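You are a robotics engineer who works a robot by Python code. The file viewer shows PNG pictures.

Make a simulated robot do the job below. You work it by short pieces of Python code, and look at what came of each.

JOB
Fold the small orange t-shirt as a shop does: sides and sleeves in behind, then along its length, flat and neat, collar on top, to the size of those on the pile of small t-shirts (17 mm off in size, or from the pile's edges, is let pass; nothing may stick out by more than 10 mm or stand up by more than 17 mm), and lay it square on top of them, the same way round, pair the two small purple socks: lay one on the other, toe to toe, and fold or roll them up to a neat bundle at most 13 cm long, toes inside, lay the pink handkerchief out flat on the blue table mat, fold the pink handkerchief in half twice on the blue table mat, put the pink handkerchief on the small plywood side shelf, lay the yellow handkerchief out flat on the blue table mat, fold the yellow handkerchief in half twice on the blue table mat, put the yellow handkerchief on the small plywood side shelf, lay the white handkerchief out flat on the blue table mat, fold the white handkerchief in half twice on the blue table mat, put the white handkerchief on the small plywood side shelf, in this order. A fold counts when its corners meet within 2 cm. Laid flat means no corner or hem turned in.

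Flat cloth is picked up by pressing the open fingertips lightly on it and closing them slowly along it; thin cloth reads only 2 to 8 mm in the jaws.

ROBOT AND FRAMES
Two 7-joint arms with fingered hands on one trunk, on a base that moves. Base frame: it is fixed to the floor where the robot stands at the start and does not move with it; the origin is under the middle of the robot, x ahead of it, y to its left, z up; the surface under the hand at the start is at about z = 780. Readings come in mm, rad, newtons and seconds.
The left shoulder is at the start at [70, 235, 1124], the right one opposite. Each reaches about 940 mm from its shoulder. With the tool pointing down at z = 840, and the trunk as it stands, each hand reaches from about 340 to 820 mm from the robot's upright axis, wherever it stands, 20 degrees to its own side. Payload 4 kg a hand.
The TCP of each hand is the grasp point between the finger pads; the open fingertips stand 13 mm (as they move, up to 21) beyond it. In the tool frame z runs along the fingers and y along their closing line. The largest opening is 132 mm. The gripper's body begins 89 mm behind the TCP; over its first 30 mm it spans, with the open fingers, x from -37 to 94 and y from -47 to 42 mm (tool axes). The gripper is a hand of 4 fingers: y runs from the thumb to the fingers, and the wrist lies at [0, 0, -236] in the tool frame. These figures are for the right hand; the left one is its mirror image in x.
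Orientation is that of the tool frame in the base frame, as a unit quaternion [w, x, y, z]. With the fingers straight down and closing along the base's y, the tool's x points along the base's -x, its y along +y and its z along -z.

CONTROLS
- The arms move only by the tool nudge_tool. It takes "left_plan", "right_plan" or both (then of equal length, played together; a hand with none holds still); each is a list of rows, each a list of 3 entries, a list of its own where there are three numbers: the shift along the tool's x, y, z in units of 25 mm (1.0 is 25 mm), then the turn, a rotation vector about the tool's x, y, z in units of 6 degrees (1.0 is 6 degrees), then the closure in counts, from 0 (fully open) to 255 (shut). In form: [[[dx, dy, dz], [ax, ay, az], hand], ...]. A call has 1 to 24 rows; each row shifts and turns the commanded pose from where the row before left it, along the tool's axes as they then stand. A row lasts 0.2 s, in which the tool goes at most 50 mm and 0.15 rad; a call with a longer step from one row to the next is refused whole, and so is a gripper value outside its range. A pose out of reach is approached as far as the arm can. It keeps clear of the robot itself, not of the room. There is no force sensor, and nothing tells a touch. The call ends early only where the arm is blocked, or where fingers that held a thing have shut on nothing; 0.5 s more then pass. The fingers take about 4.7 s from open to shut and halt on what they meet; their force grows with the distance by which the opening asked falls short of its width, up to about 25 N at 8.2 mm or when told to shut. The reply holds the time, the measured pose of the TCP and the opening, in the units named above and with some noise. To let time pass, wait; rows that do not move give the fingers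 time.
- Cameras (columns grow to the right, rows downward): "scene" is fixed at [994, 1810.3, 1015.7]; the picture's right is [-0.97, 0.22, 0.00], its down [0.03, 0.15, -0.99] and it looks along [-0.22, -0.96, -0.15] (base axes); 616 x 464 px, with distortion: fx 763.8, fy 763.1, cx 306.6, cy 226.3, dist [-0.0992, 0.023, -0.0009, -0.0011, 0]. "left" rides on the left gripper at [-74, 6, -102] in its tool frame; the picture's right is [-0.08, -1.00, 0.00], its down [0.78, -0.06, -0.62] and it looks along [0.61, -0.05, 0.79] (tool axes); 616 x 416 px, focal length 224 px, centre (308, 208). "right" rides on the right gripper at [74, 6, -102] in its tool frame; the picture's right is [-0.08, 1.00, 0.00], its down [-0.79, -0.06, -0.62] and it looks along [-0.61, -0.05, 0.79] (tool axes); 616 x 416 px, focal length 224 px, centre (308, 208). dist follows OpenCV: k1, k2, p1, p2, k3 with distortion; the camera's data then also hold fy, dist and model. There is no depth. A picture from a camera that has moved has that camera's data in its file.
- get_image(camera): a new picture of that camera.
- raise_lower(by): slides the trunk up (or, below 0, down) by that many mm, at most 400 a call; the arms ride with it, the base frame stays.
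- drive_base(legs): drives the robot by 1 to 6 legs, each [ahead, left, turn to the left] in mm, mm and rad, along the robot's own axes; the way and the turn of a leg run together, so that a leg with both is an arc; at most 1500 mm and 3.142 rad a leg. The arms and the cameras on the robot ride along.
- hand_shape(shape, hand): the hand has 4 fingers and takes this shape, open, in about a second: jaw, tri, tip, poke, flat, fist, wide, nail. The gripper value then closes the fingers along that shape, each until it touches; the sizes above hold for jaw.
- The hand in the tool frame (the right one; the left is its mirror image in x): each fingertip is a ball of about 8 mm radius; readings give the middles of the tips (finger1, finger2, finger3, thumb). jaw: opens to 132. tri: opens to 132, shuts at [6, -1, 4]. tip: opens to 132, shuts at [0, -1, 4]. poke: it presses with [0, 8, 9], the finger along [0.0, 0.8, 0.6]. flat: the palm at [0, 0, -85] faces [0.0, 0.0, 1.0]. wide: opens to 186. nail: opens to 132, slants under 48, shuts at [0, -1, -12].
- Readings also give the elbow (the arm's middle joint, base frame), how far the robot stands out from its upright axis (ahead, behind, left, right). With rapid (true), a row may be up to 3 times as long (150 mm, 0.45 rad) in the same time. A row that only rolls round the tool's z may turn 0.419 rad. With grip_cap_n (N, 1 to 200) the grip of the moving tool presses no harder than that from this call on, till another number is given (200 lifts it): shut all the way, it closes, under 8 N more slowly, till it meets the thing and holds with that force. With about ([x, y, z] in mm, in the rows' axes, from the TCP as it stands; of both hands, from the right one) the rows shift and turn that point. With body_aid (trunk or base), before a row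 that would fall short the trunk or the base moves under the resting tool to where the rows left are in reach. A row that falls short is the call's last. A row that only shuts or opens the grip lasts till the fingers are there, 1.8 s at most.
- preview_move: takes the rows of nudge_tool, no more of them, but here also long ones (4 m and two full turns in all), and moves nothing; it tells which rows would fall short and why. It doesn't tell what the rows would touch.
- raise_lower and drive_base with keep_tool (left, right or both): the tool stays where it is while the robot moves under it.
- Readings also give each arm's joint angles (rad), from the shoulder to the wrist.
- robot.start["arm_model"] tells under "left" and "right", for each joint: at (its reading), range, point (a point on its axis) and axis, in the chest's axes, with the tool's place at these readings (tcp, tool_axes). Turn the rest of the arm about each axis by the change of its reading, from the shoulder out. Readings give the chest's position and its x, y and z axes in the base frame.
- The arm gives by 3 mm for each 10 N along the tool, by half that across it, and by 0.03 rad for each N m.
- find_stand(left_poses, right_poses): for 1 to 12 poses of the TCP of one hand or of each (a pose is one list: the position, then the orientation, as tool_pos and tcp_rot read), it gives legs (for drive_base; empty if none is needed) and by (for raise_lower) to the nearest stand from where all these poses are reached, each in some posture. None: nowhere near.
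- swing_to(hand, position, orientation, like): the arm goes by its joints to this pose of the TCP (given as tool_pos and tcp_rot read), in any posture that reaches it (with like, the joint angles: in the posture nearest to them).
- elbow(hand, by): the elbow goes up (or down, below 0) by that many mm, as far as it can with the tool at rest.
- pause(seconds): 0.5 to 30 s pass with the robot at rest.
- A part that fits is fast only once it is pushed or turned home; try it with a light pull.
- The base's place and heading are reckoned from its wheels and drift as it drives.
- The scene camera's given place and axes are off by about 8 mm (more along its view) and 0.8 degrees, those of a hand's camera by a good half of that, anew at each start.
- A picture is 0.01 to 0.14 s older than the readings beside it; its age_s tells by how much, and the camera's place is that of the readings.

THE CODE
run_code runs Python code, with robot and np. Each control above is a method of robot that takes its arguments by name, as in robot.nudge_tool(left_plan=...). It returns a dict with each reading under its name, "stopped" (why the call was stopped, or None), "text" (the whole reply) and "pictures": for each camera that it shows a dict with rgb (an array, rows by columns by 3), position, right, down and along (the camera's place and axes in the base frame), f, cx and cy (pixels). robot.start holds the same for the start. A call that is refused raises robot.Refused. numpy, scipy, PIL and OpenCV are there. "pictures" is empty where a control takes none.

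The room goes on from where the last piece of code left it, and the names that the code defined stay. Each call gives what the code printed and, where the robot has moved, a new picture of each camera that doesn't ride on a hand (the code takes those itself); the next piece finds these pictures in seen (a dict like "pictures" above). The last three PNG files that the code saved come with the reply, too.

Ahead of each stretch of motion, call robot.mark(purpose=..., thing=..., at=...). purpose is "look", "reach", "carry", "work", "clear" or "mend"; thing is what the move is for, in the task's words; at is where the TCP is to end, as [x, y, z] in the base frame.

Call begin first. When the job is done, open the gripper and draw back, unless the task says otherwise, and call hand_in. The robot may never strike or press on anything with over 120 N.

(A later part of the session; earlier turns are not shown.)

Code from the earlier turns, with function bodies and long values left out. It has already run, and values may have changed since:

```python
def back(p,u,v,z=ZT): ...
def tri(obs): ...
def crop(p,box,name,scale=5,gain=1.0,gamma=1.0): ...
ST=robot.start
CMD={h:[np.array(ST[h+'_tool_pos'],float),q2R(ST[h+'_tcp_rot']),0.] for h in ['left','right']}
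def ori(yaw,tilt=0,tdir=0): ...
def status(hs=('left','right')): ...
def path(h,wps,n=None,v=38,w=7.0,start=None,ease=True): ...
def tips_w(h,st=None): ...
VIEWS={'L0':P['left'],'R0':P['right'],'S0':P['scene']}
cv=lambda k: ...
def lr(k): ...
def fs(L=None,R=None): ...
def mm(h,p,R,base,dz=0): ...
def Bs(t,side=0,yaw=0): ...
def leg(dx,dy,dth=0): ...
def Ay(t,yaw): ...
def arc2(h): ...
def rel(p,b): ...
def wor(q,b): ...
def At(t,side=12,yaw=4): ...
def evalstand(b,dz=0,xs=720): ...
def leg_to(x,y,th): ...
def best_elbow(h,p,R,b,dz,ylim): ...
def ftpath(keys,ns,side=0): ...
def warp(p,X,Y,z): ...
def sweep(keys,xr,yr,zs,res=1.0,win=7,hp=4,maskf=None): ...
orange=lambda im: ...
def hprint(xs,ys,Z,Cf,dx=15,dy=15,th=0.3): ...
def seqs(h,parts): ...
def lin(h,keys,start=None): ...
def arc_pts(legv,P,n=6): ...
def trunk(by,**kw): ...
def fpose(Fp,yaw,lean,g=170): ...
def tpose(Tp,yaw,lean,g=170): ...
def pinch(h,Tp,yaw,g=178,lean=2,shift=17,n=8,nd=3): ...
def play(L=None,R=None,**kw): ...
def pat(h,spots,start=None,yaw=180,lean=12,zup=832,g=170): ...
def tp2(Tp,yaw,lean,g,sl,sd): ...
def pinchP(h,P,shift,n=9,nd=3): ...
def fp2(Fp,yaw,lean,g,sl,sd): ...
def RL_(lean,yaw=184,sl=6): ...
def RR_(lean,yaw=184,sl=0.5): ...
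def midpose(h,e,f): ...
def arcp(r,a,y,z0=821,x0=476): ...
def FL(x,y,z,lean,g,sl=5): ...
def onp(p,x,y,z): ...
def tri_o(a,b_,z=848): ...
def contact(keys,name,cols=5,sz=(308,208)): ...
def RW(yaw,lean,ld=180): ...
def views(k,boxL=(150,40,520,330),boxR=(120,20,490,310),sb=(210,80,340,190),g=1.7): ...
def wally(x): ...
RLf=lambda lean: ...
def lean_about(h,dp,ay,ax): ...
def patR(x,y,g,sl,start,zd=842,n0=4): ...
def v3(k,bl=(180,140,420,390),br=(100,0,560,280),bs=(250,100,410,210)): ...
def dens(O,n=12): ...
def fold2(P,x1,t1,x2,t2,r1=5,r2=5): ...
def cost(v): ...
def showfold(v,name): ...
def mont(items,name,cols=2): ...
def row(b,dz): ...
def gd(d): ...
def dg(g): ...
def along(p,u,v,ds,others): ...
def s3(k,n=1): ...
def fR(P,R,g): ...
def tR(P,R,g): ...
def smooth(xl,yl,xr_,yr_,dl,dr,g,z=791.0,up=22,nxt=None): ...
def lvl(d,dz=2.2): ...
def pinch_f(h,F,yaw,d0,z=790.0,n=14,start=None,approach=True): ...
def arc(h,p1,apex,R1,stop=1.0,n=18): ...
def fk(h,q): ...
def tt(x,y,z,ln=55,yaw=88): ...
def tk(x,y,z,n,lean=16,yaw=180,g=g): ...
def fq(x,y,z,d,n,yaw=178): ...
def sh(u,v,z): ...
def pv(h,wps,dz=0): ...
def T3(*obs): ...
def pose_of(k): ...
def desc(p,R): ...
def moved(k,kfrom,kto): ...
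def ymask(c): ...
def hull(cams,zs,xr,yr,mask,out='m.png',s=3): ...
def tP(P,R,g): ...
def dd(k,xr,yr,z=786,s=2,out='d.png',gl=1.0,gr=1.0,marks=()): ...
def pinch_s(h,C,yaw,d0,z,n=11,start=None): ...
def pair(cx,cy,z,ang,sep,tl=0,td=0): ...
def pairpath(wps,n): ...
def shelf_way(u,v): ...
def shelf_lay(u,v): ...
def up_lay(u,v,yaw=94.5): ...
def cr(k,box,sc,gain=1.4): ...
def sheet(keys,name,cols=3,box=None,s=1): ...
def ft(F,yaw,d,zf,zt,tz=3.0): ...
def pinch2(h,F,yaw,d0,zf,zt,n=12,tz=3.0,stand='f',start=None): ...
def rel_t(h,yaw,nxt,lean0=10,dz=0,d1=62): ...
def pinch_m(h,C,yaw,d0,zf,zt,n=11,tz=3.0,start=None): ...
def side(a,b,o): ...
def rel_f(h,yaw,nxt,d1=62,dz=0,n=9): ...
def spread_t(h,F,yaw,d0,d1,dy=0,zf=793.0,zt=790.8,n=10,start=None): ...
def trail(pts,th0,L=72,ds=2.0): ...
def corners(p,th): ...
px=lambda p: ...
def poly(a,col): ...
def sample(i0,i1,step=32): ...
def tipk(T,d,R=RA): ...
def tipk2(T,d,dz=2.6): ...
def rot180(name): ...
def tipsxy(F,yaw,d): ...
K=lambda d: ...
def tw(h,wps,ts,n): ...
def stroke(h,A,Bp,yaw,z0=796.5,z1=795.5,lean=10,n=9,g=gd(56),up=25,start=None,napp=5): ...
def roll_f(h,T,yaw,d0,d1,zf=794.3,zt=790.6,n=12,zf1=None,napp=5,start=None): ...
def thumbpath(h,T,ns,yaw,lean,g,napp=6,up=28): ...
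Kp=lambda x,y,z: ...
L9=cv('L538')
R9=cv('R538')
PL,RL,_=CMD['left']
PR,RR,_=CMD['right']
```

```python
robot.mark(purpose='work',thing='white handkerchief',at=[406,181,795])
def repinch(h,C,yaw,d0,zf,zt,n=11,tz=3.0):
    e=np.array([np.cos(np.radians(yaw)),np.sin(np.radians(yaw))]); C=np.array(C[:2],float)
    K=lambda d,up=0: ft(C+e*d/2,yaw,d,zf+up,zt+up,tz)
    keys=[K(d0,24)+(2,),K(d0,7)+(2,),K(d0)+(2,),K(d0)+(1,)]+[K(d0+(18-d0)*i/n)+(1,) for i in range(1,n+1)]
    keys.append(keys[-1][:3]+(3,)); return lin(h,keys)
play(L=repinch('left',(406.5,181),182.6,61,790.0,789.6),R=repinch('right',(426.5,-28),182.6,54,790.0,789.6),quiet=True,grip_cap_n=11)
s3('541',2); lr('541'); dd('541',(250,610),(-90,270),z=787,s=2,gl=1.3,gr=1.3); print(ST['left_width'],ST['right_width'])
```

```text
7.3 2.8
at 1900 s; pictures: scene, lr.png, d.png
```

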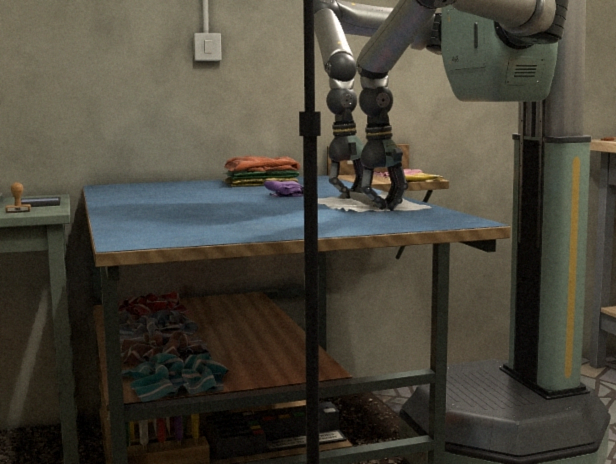

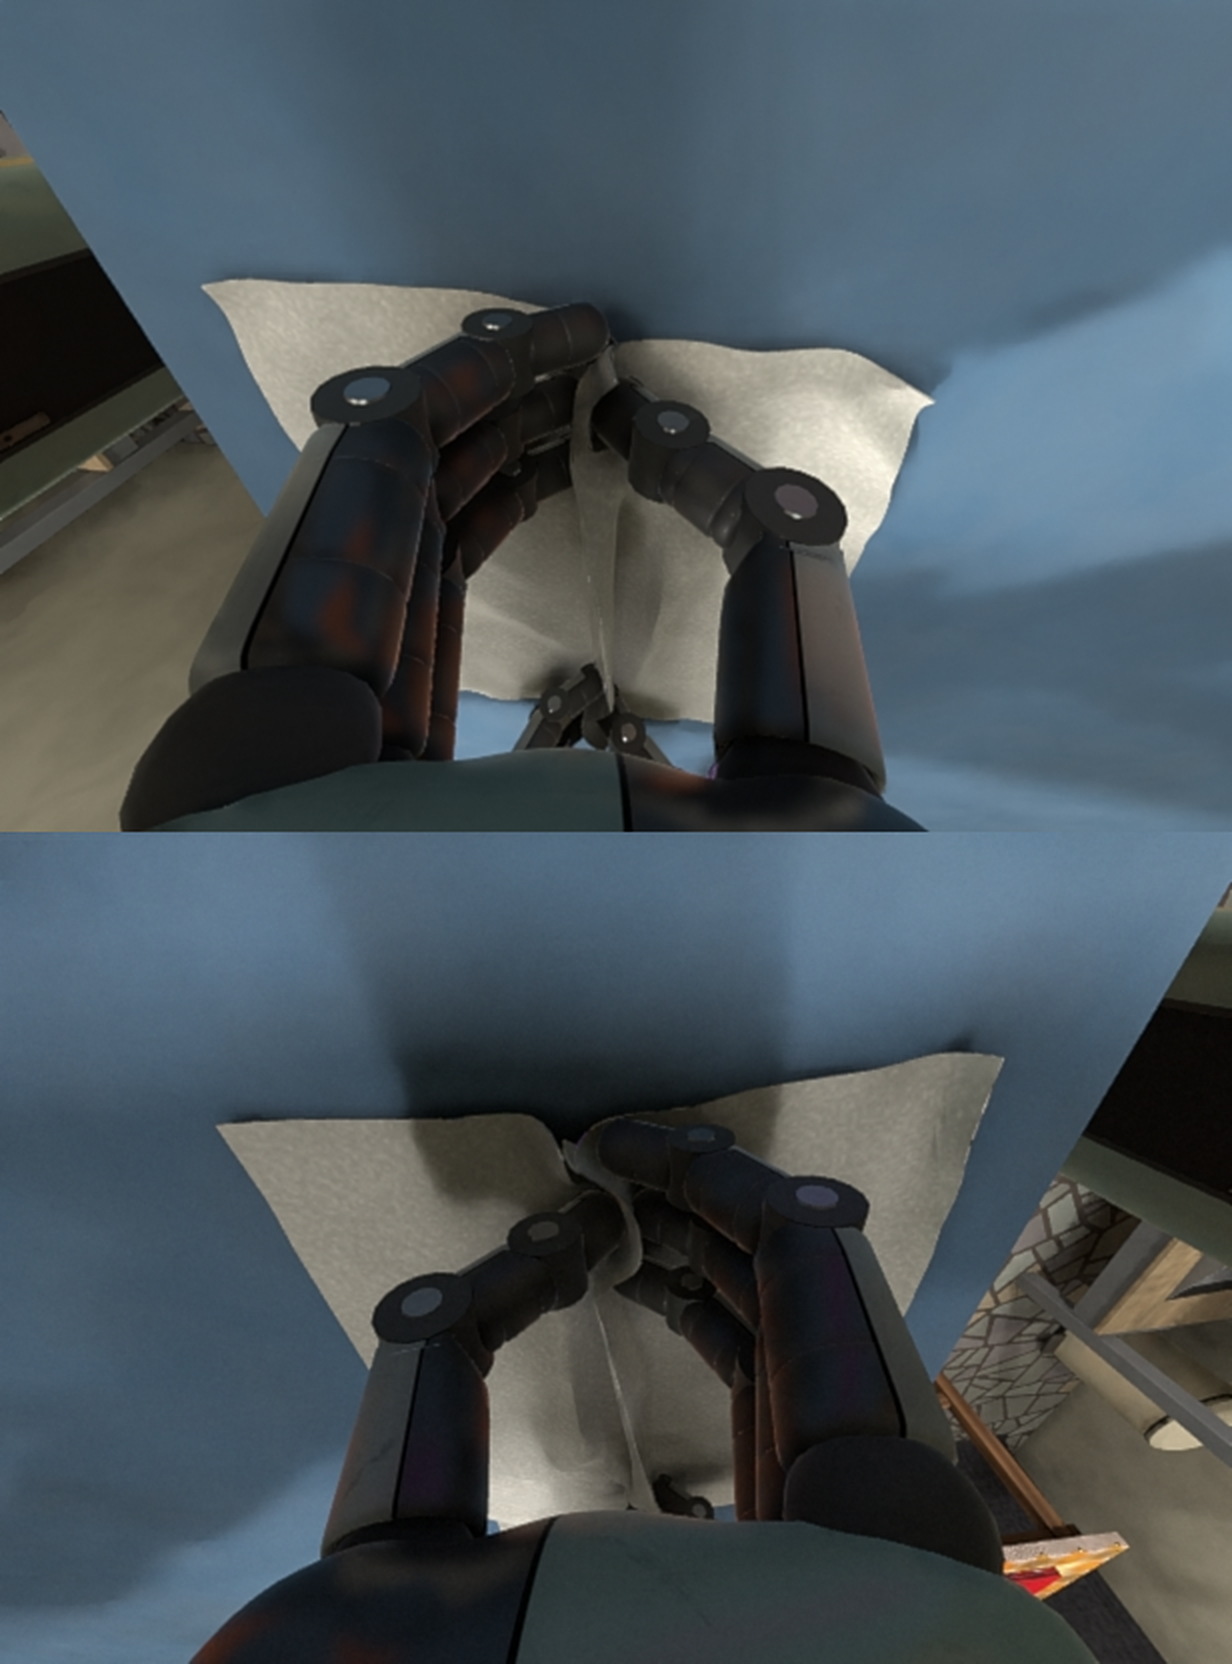

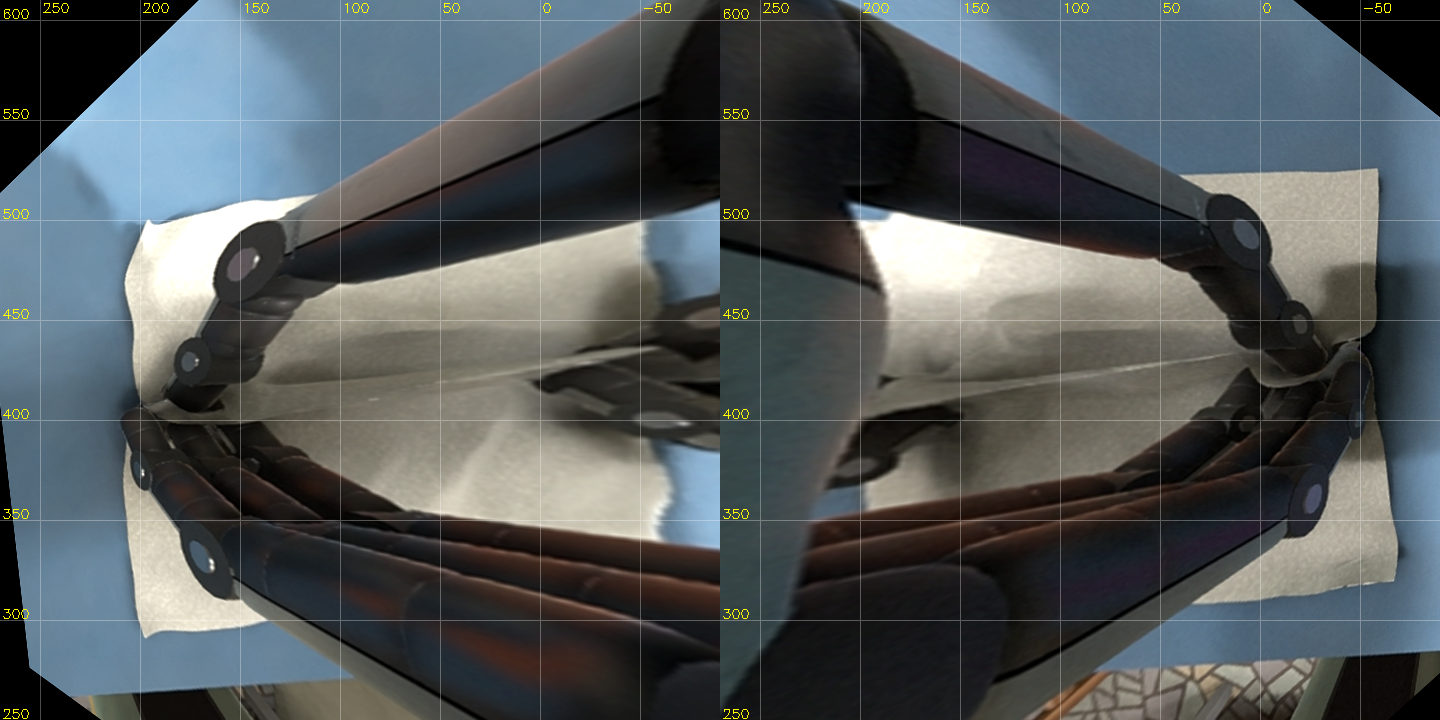

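```python
robot.mark(purpose='mend',thing='white handkerchief',at=[407,181,795])
yaw=182.6; e=np.array([np.cos(np.radians(yaw)),np.sin(np.radians(yaw))]); T=np.array([406.5,181])-9*e
K=lambda d,zf,zt=790.6: ft(T+e*d,yaw,d,zf,zt,3.0)
keys=[K(22,794,791)+(1,),K(37,795,791)+(4,),K(37,795,791)+(1,),K(37,788.6)+(2,),K(37,788.6)+(1,)]+[K(37+(18-37)*i/6,788.6)+(1,) for i in range(1,7)]
keys.append(keys[-1][:3]+(3,))
play(L=lin('left',keys),quiet=True)
s3('542',2); dd('542',(250,610),(-90,270),z=787,s=2,gl=1.3,gr=1.3); crop(VIEWS['L542'],(240,135,370,300),'a.png',scale=6,gain=2.6); status(['left'])
```

```text
left pos [404.  181.9 796.4] err [-1.8  0.9  2.8] rot err deg [ 0.2  0.2 -0. ] w 5.6 g 255.0 
   q [1.777, 0.504, -2.182, 2.117, -1.044, -0.105, -0.03] elbow [363.9, 420.8, 1259.0] 
   tips [[-22.4, 4.5, 3.3], [0.0, 12.8, 5.7], [22.5, 6.3, 3.8], [-0.8, -6.4, -0.7]]
t 1904.1 base [-7.7, 25.6, 0.033] chest [8.7, 27.6, 1212.7] stopped None
at 1904 s; pictures: scene, d.png, a.png
```

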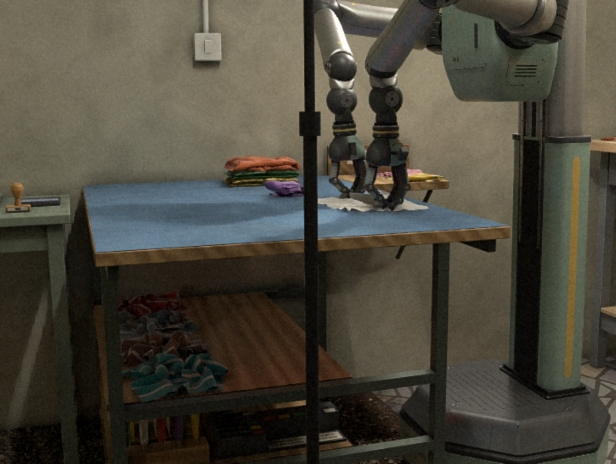

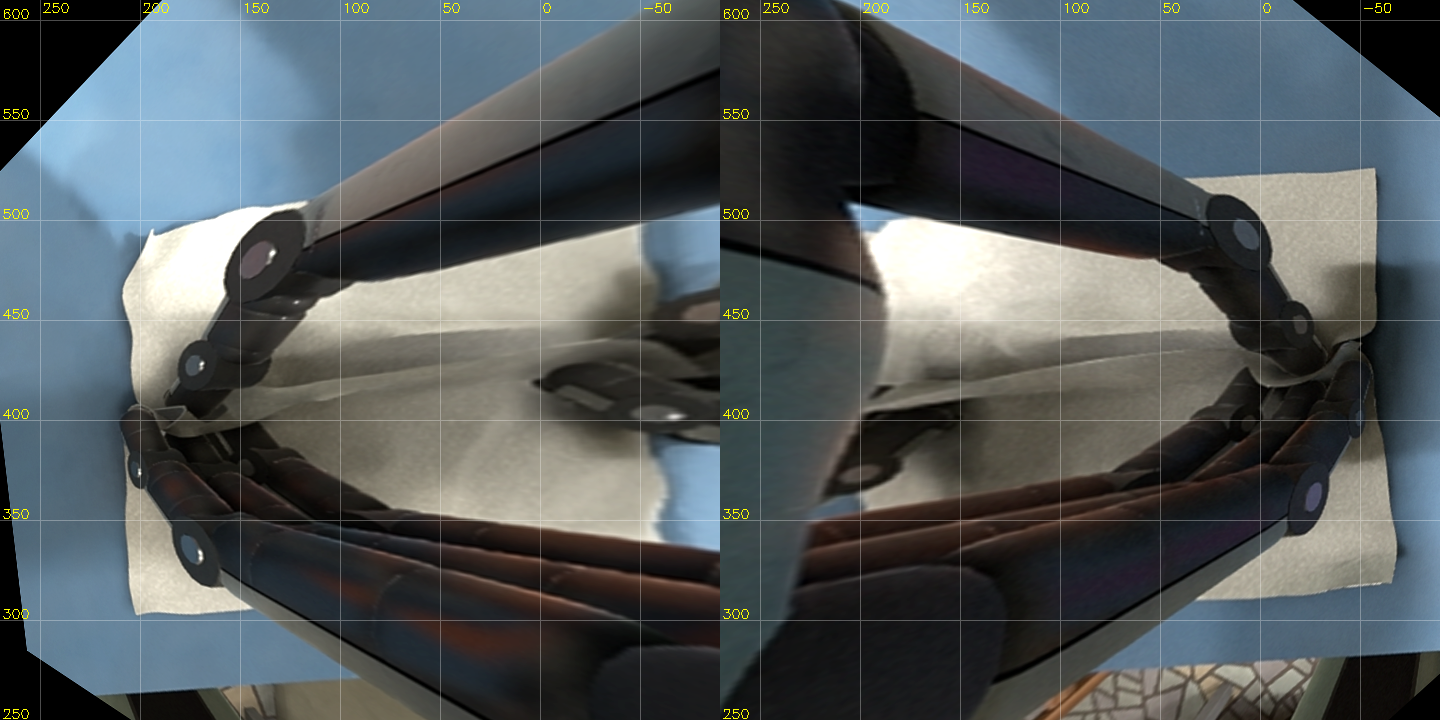

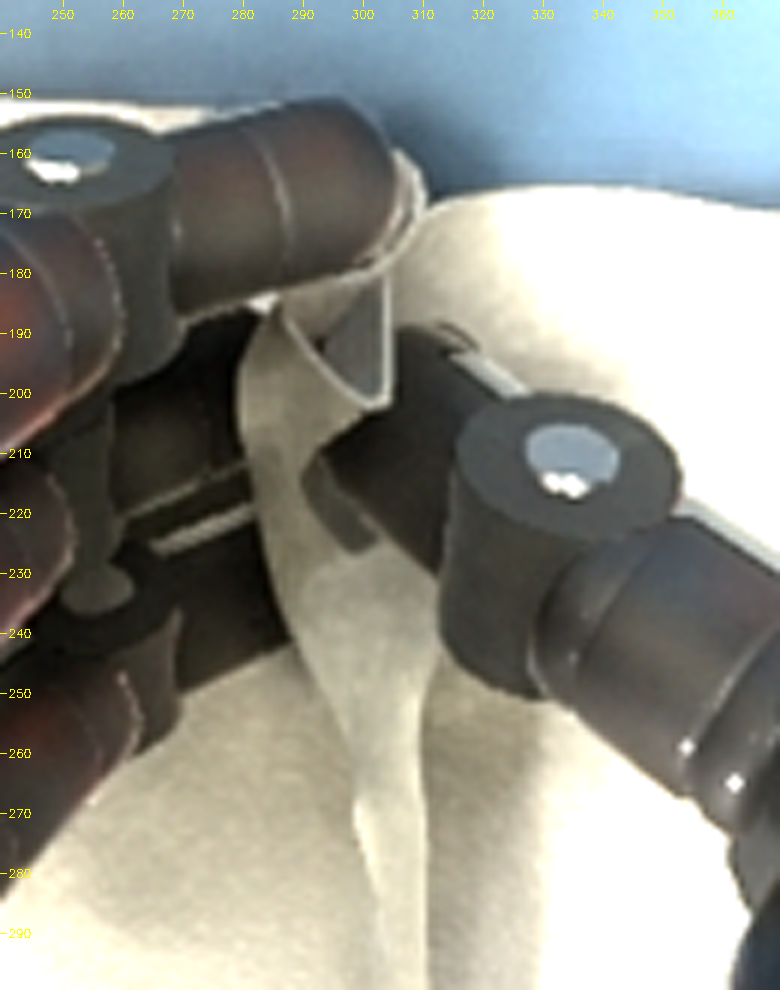

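```python
robot.mark(purpose='work',thing='white handkerchief',at=[384,176,803])
PL,RL,_=CMD['left']; PR,RR,_=CMD['right']; SEP=206
W=[((PL+[1,-1,35],ori(184),255),(PR+[0,1,35],ori(184),255)),pair(450,76,895,93,SEP),pair(520,74,930,90,SEP),pair(550,73,928,90,SEP)]
sl,sr=pairpath(W,13); play(L=sl,R=sr,quiet=True)
s3('543',1)
W=[pair(530,73,908,90,SEP,4,0),pair(475,72,866,90,SEP,10,0),pair(422,72,827,90,SEP,12,0),pair(384,72,804,90,SEP,10,0)]
sl,sr=pairpath(W,12); play(L=sl,R=sr,quiet=True)
s3('544',2); lr('544'); dd('544',(300,600),(-90,250),z=789,s=2,gl=1.3,gr=1.3); crop(VIEWS['S543'],(270,110,400,225),'s.png',scale=7,gain=1.4)
```

```text
at 1911 s; pictures: scene, lr.png, d.png, s.png
```

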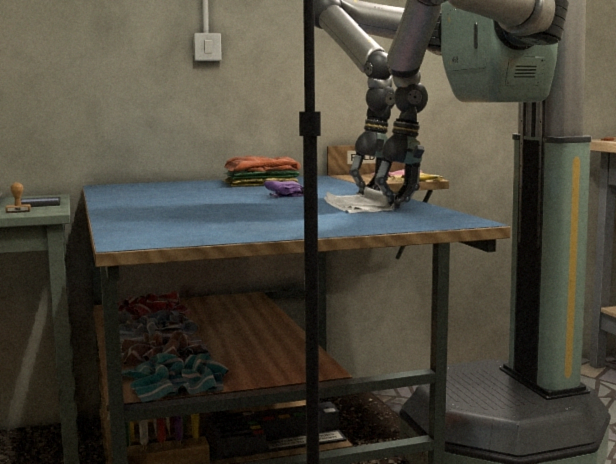

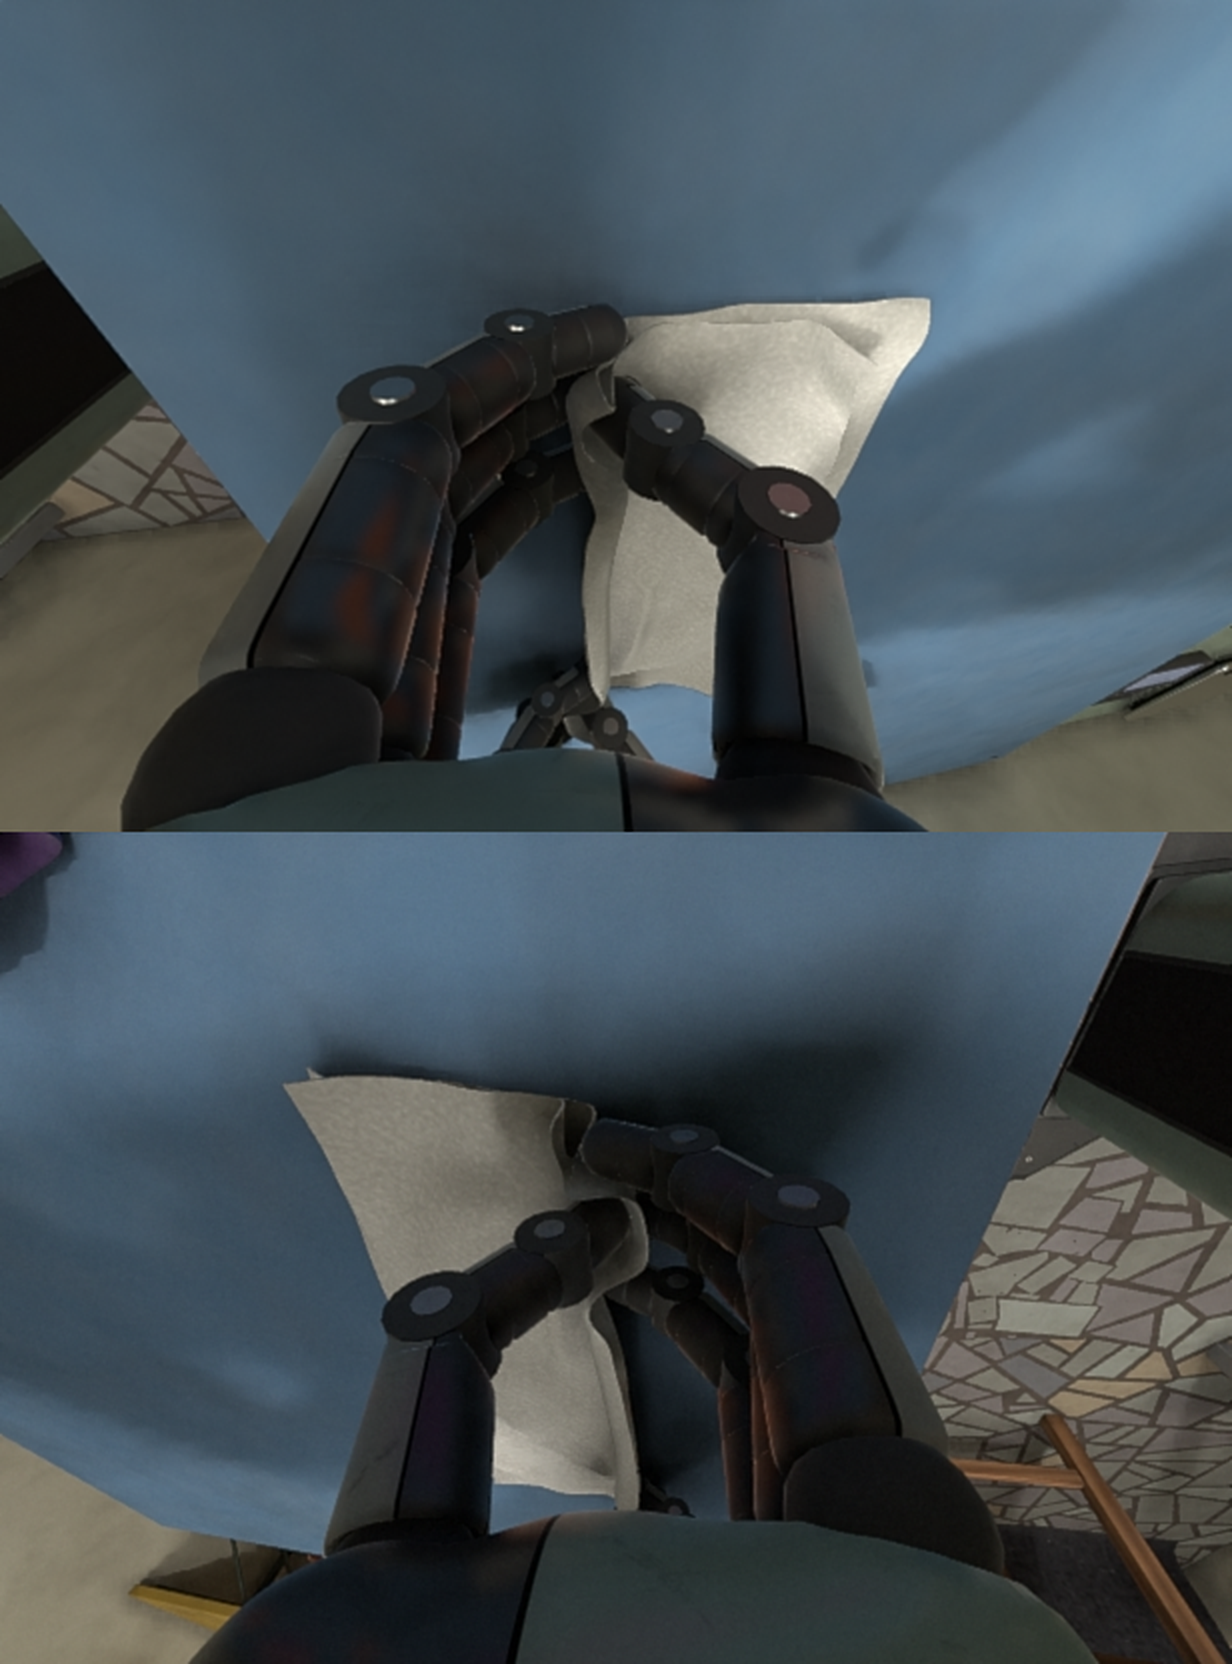

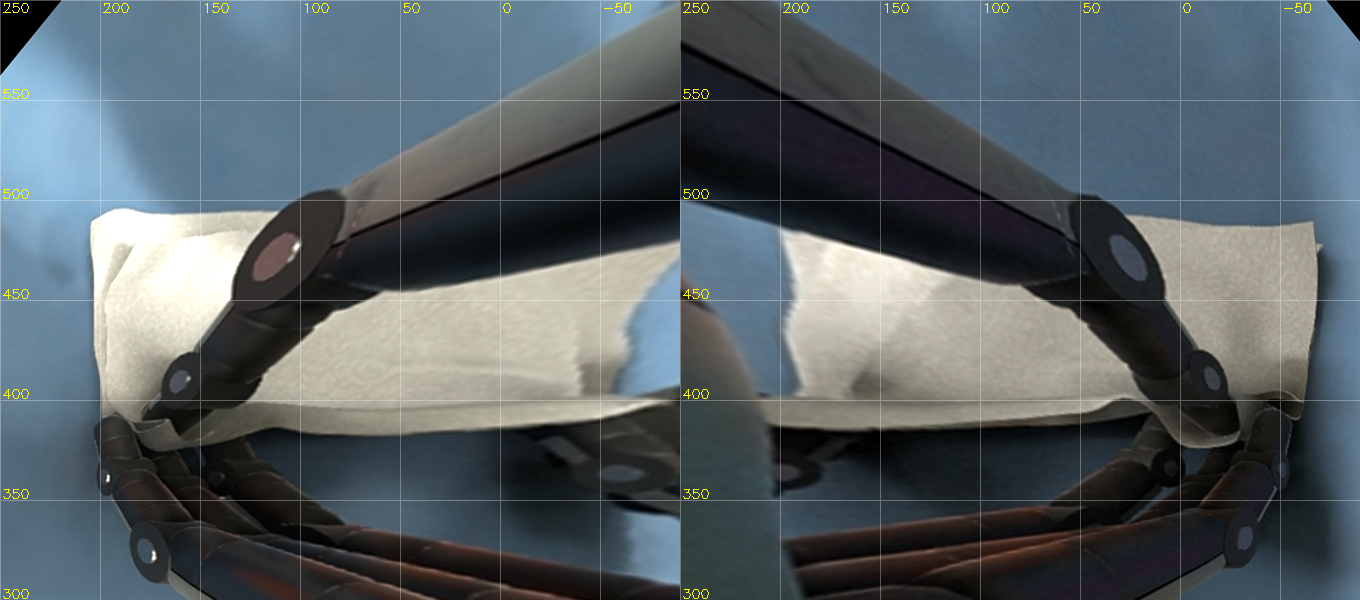

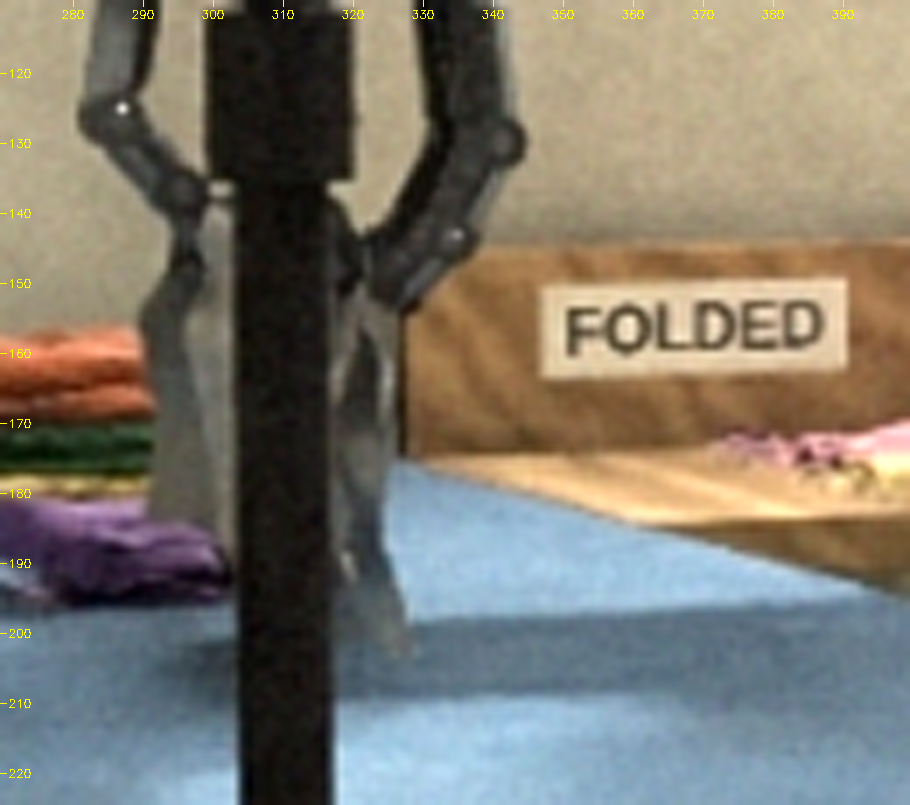

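```python
robot.mark(purpose='clear',thing='white handkerchief',at=[430,190,890])
def rel_push(h,yaw,nxt,push=24):
    P,R,_=CMD[h]; T=P+R.apply([0,-9.7,3.5]); td=yaw+180; e=np.array([np.cos(np.radians(yaw)),np.sin(np.radians(yaw)),0])
    keys=[tP(T,ori(yaw,6,td),gd(30))+(3,),tP(T+[0,0,1],ori(yaw,0,td),gd(52))+(4,),tP(T+e*push*0.5+[0,0,3],ori(yaw,4,yaw),gd(62))+(2,),tP(T+e*push+[0,0,0],ori(yaw,6,yaw),gd(64))+(2,)]
    s=lin(h,keys)
    return s+path(h,[(keys[-1][0]+[0,0,32],ori(yaw),gd(64))]+nxt,n=9,start=keys[-1][:3])
print(tips_w('left'))
sl=rel_push('left',180,[((425,190,885),ori(180),gd(62))]); sr=rel_push('right',180,[((425,-45,885),ori(180),gd(62))])
play(L=sl,R=sr,quiet=True)
s3('545',3); lr('545'); dd('545',(320,540),(-90,230),z=789,s=2.5,gl=1.3,gr=1.3); crop(VIEWS['S545'],(310,175,430,220),'s.png',scale=11,gain=1.4)
```

```text
[[382.6 200.1 800.2]
 [373.4 176.6 793.3]
 [381.4 153.  800.5]
 [388.7 176.1 802.9]]
at 1915 s; pictures: scene, lr.png, d.png, s.png
```

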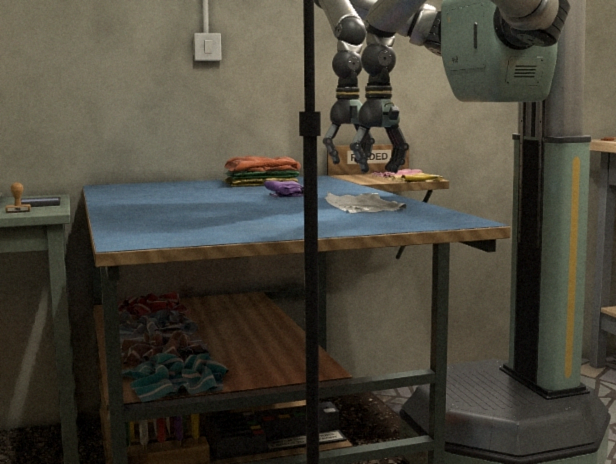

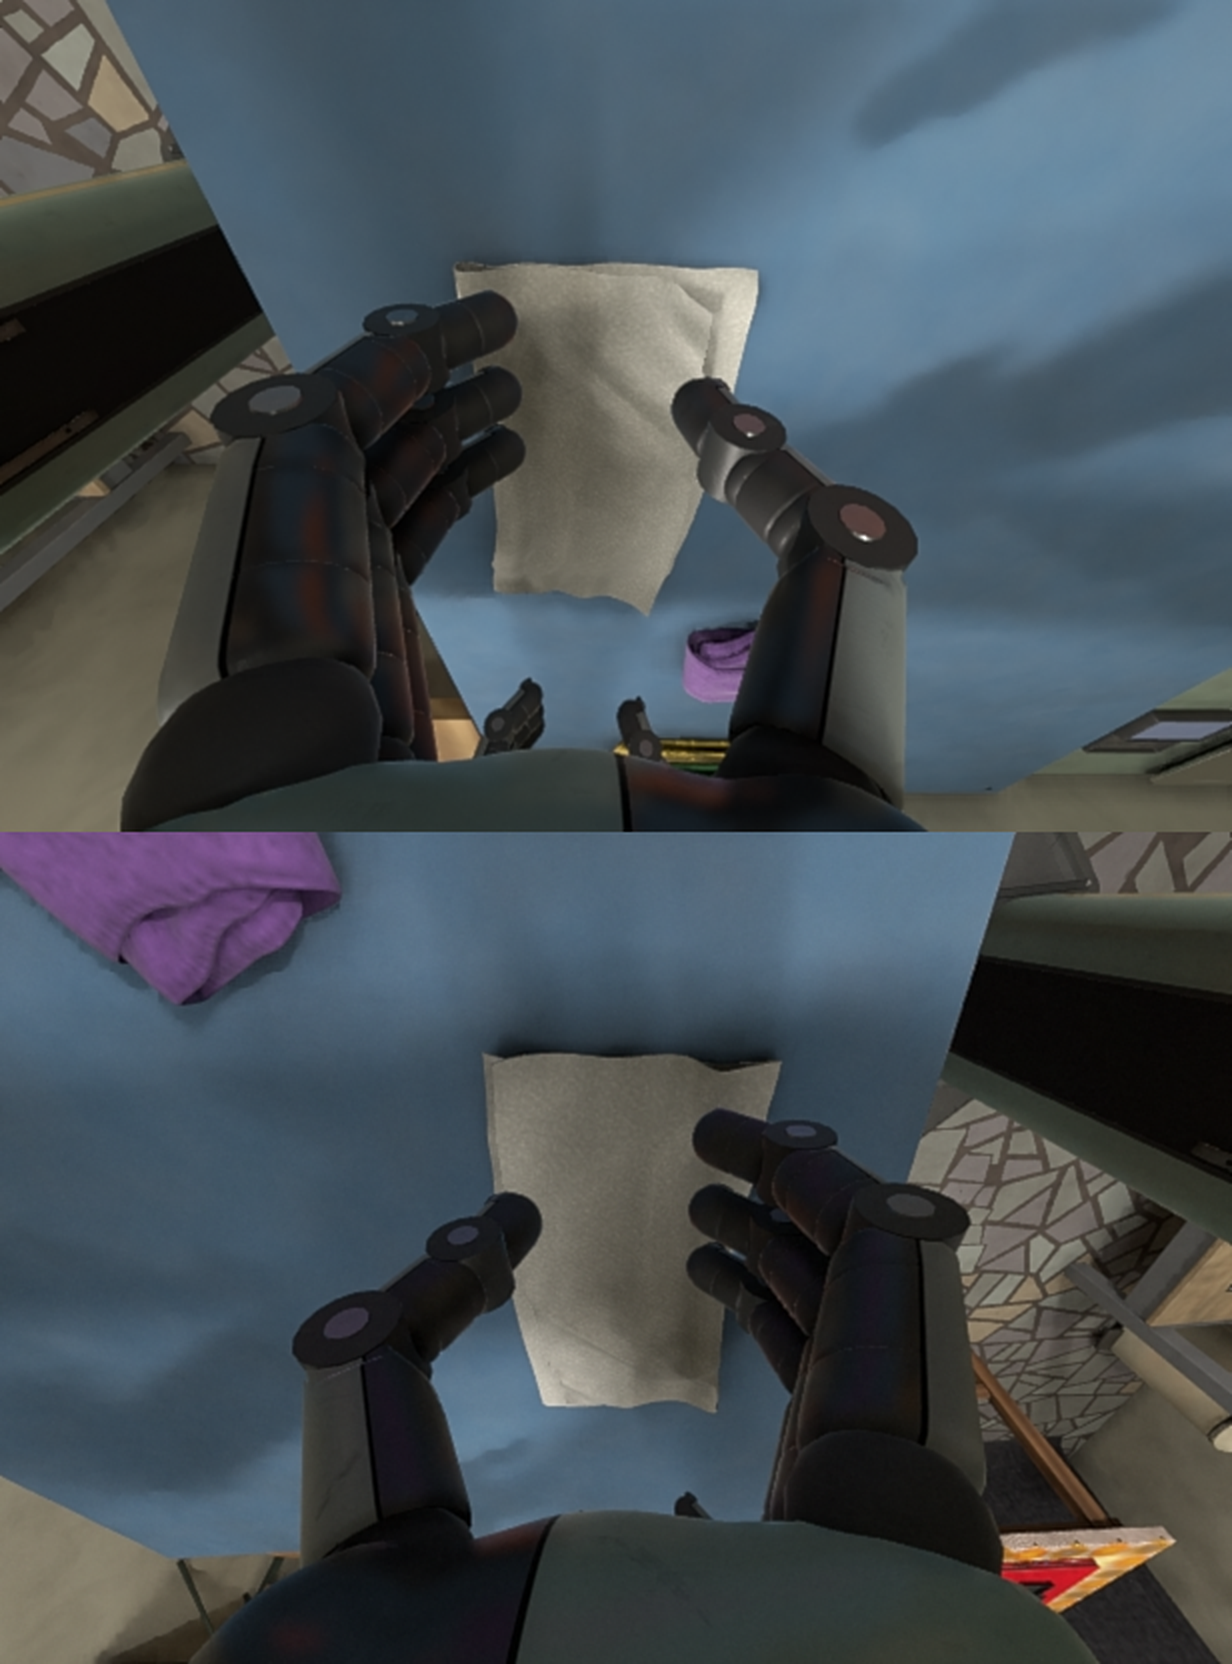

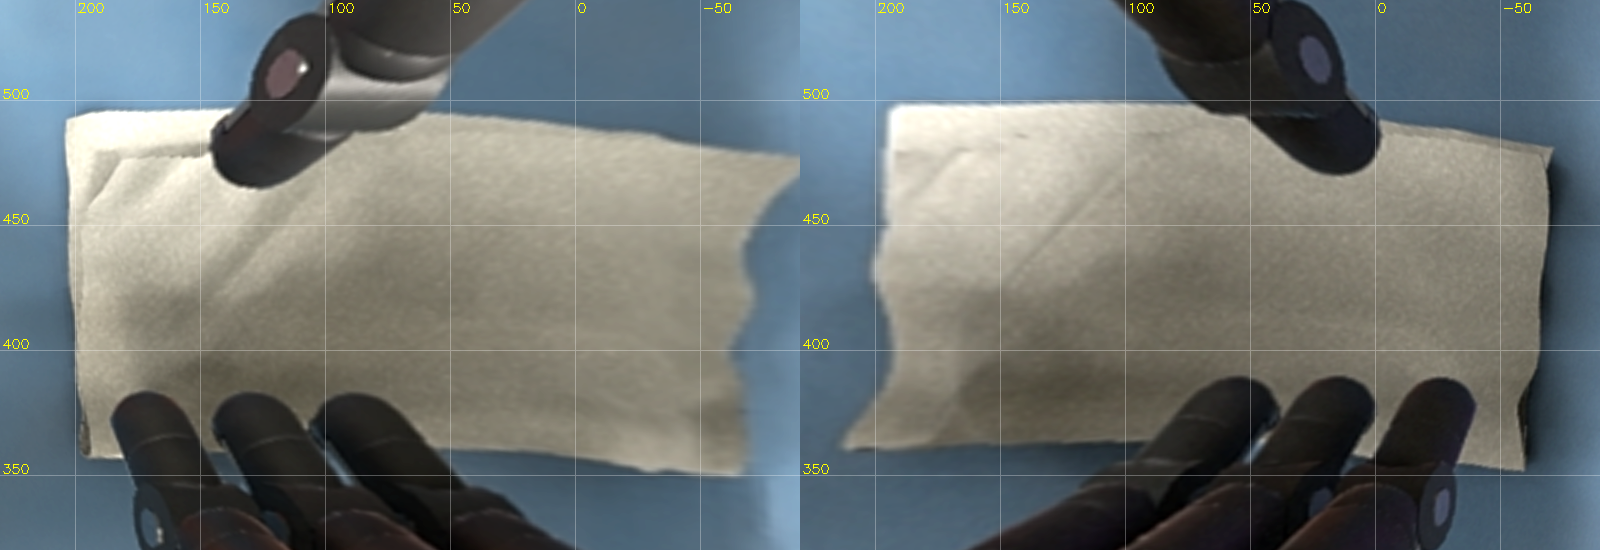

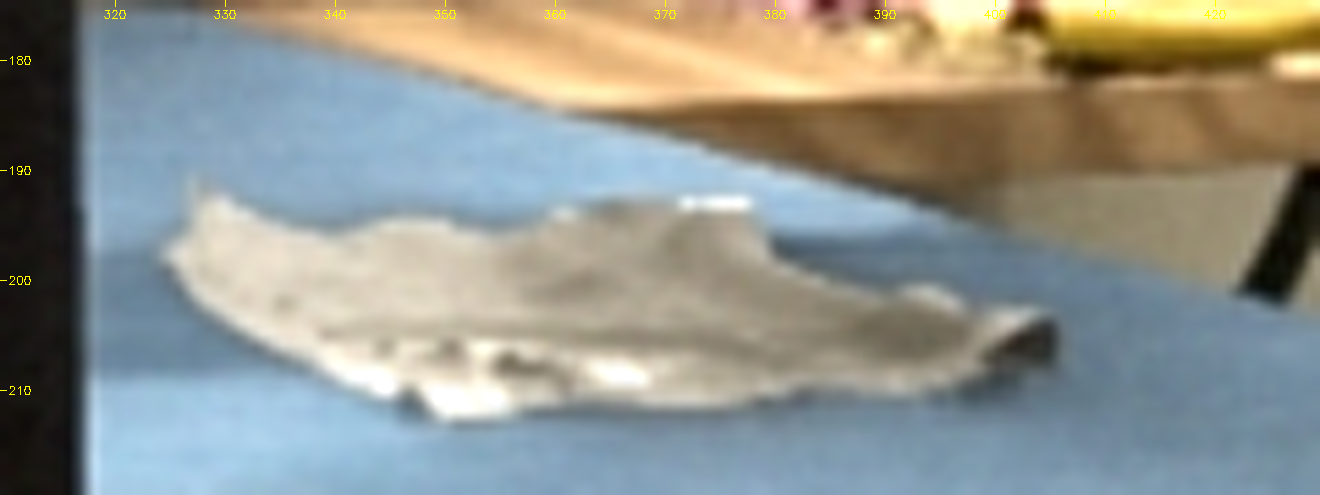

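```python
robot.mark(purpose='work',thing='white handkerchief',at=[480,172,800])
g=gd(60); yw=200
A=np.array([462,172.]); Bp=A+[16,8]
a=tpose((*A,818),yw,12,g)
sl=path('left',[a],n=6)+lin('left',[tpose((*A,800),yw,12,g)+(1,),tpose((*A,792.3),yw,12,g)+(2,),tpose((*Bp,792.3),yw,12,g)+(6,),tpose((*Bp,792.3),yw,12,g)+(1,),tpose((*Bp,815),yw,12,g)+(2,)],start=a)
sl+=path('left',[((432,200,880),ori(180),gd(75))],n=6,start=sl[-1])
play(L=sl,quiet=True)
s3('546',3); dd('546',(320,540),(-90,230),z=789,s=2.5,gl=1.3,gr=1.3); crop(VIEWS['S546'],(310,175,430,220),'s.png',scale=11,gain=1.4)
```

```text
at 1921 s; pictures: scene, d.png, s.png
```

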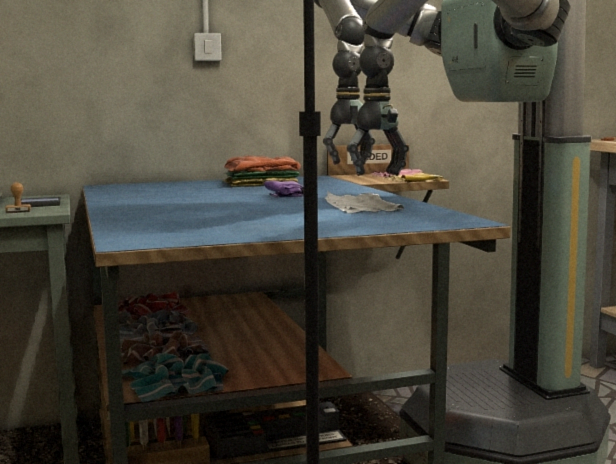

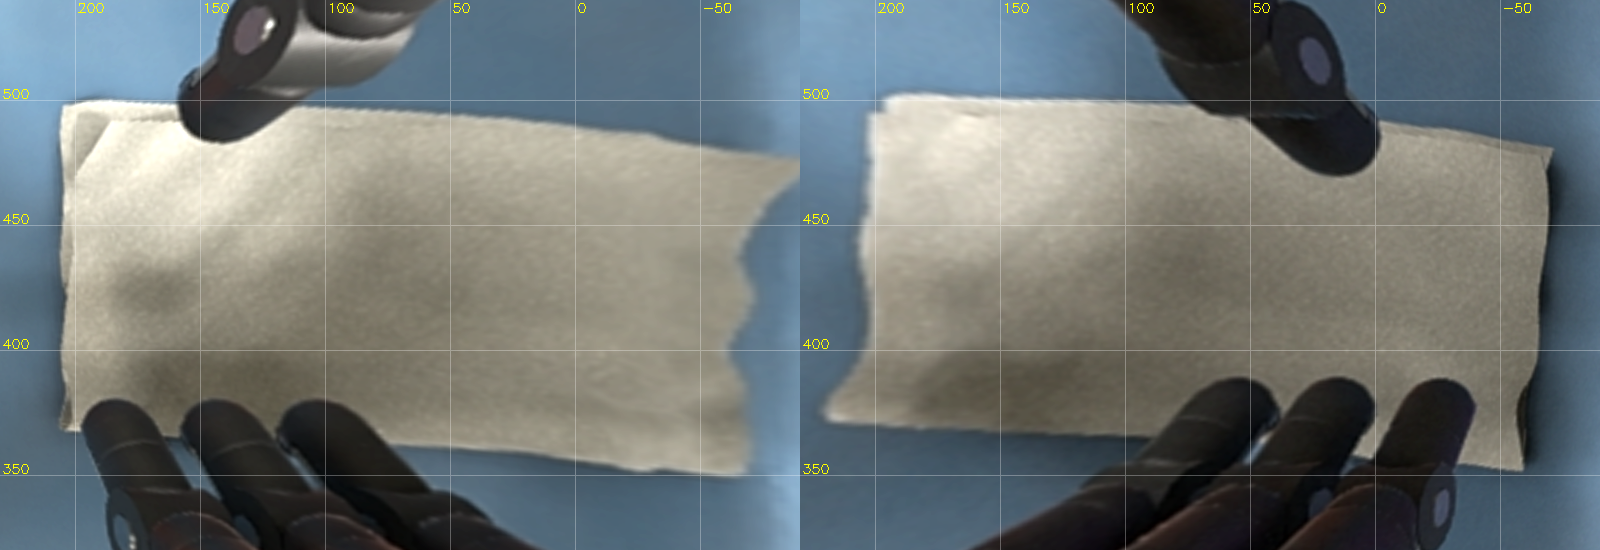

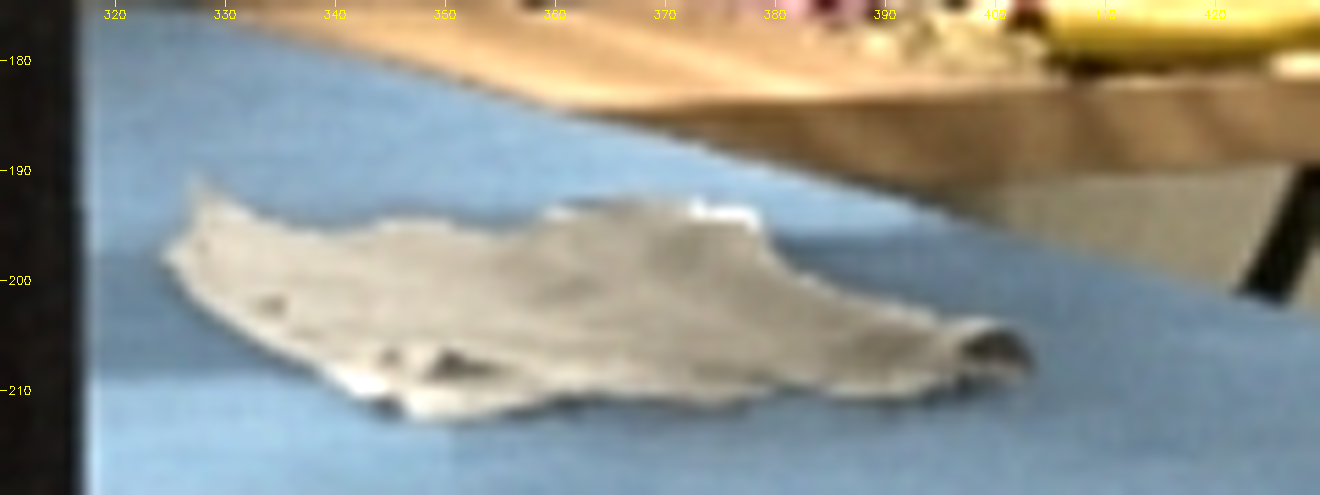

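```python
s3('546',6)
crop(VIEWS['L546'],(325,135,395,200),'a.png',scale=12,gain=1.3)
crop(VIEWS['R546'],(255,260,315,300),'b.png',scale=12,gain=1.3); side('a.png','b.png','o.png')
crop(VIEWS['L546'],(295,280,345,320),'a.png',scale=14,gain=1.6)
crop(VIEWS['R546'],(230,95,280,135),'b.png',scale=14,gain=1.8); side('a.png','b.png','o2.png')
```

```text
at 1921 s; pictures: o.png, o2.png
```

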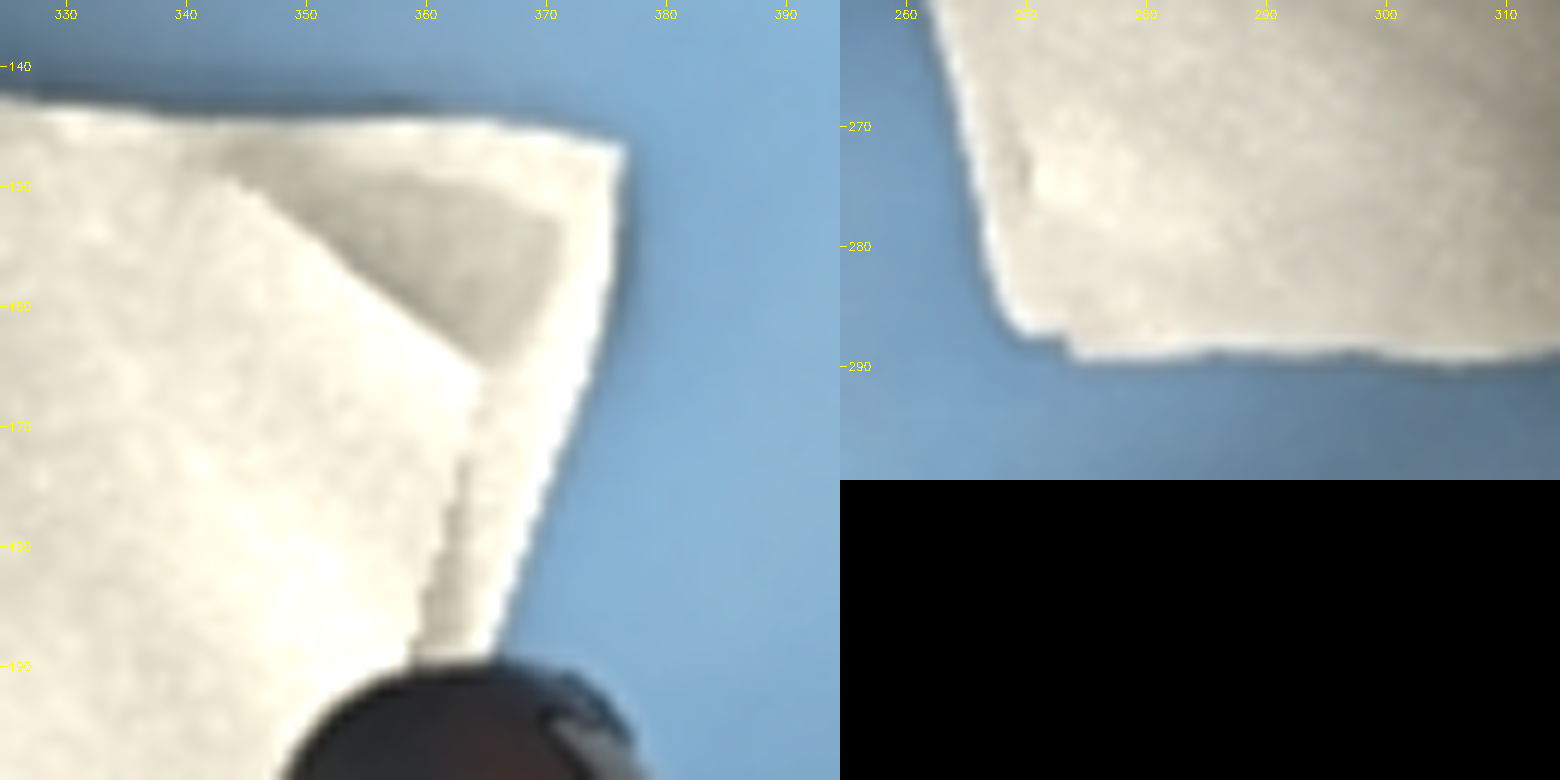

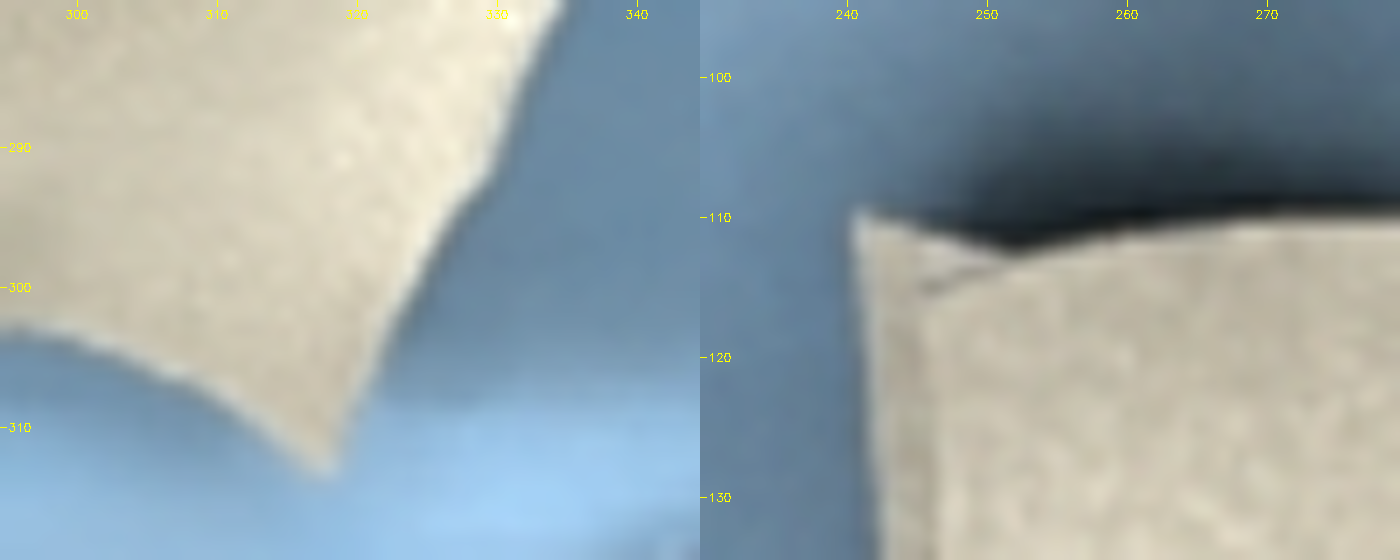

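```python
L9=cv('L546');R9=cv('R546');S9=cv('S546')
Cc=tri([(L9,364.7,165.5),(R9,273.8,289.3)]); Bc=tri([(L9,376.7,146.7),(R9,269.5,287.4)]); print(Cc,Bc,np.linalg.norm(Cc[0]-Bc[0]))
Dc=tri([(L9,317.6,313.7),(R9,245.3,115.8)]); print(Dc, back(R9,240.5,109.5,795),back(R9,240.5,109.5,789))
print(tri([(L9,317.6,313.7),(R9,240.5,109.5)]))
print(back(L9,376.7,146.7,786))
```

```text
(array([490.8, 189.3, 796.5]), [array([1.5, 0.4]), array([ 0.9, -0.3])]) (array([501.5, 202.9, 784.1]), [array([1.6, 0.4]), array([ 0.9, -0.3])]) 21.274146141855915
(array([473.1, -69.9, 803.2]), [array([0.5, 0.2]), array([ 1. , -0.1])]) [479.  -72.9 795. ] [480.8 -71.5 789. ]
(array([474.9, -74.5, 801.3]), [array([1.3, 0.4]), array([ 2.7, -0.3])])
[499.2 203.9 786. ]
at 1921 s; pictures: none, as the robot has not moved
```

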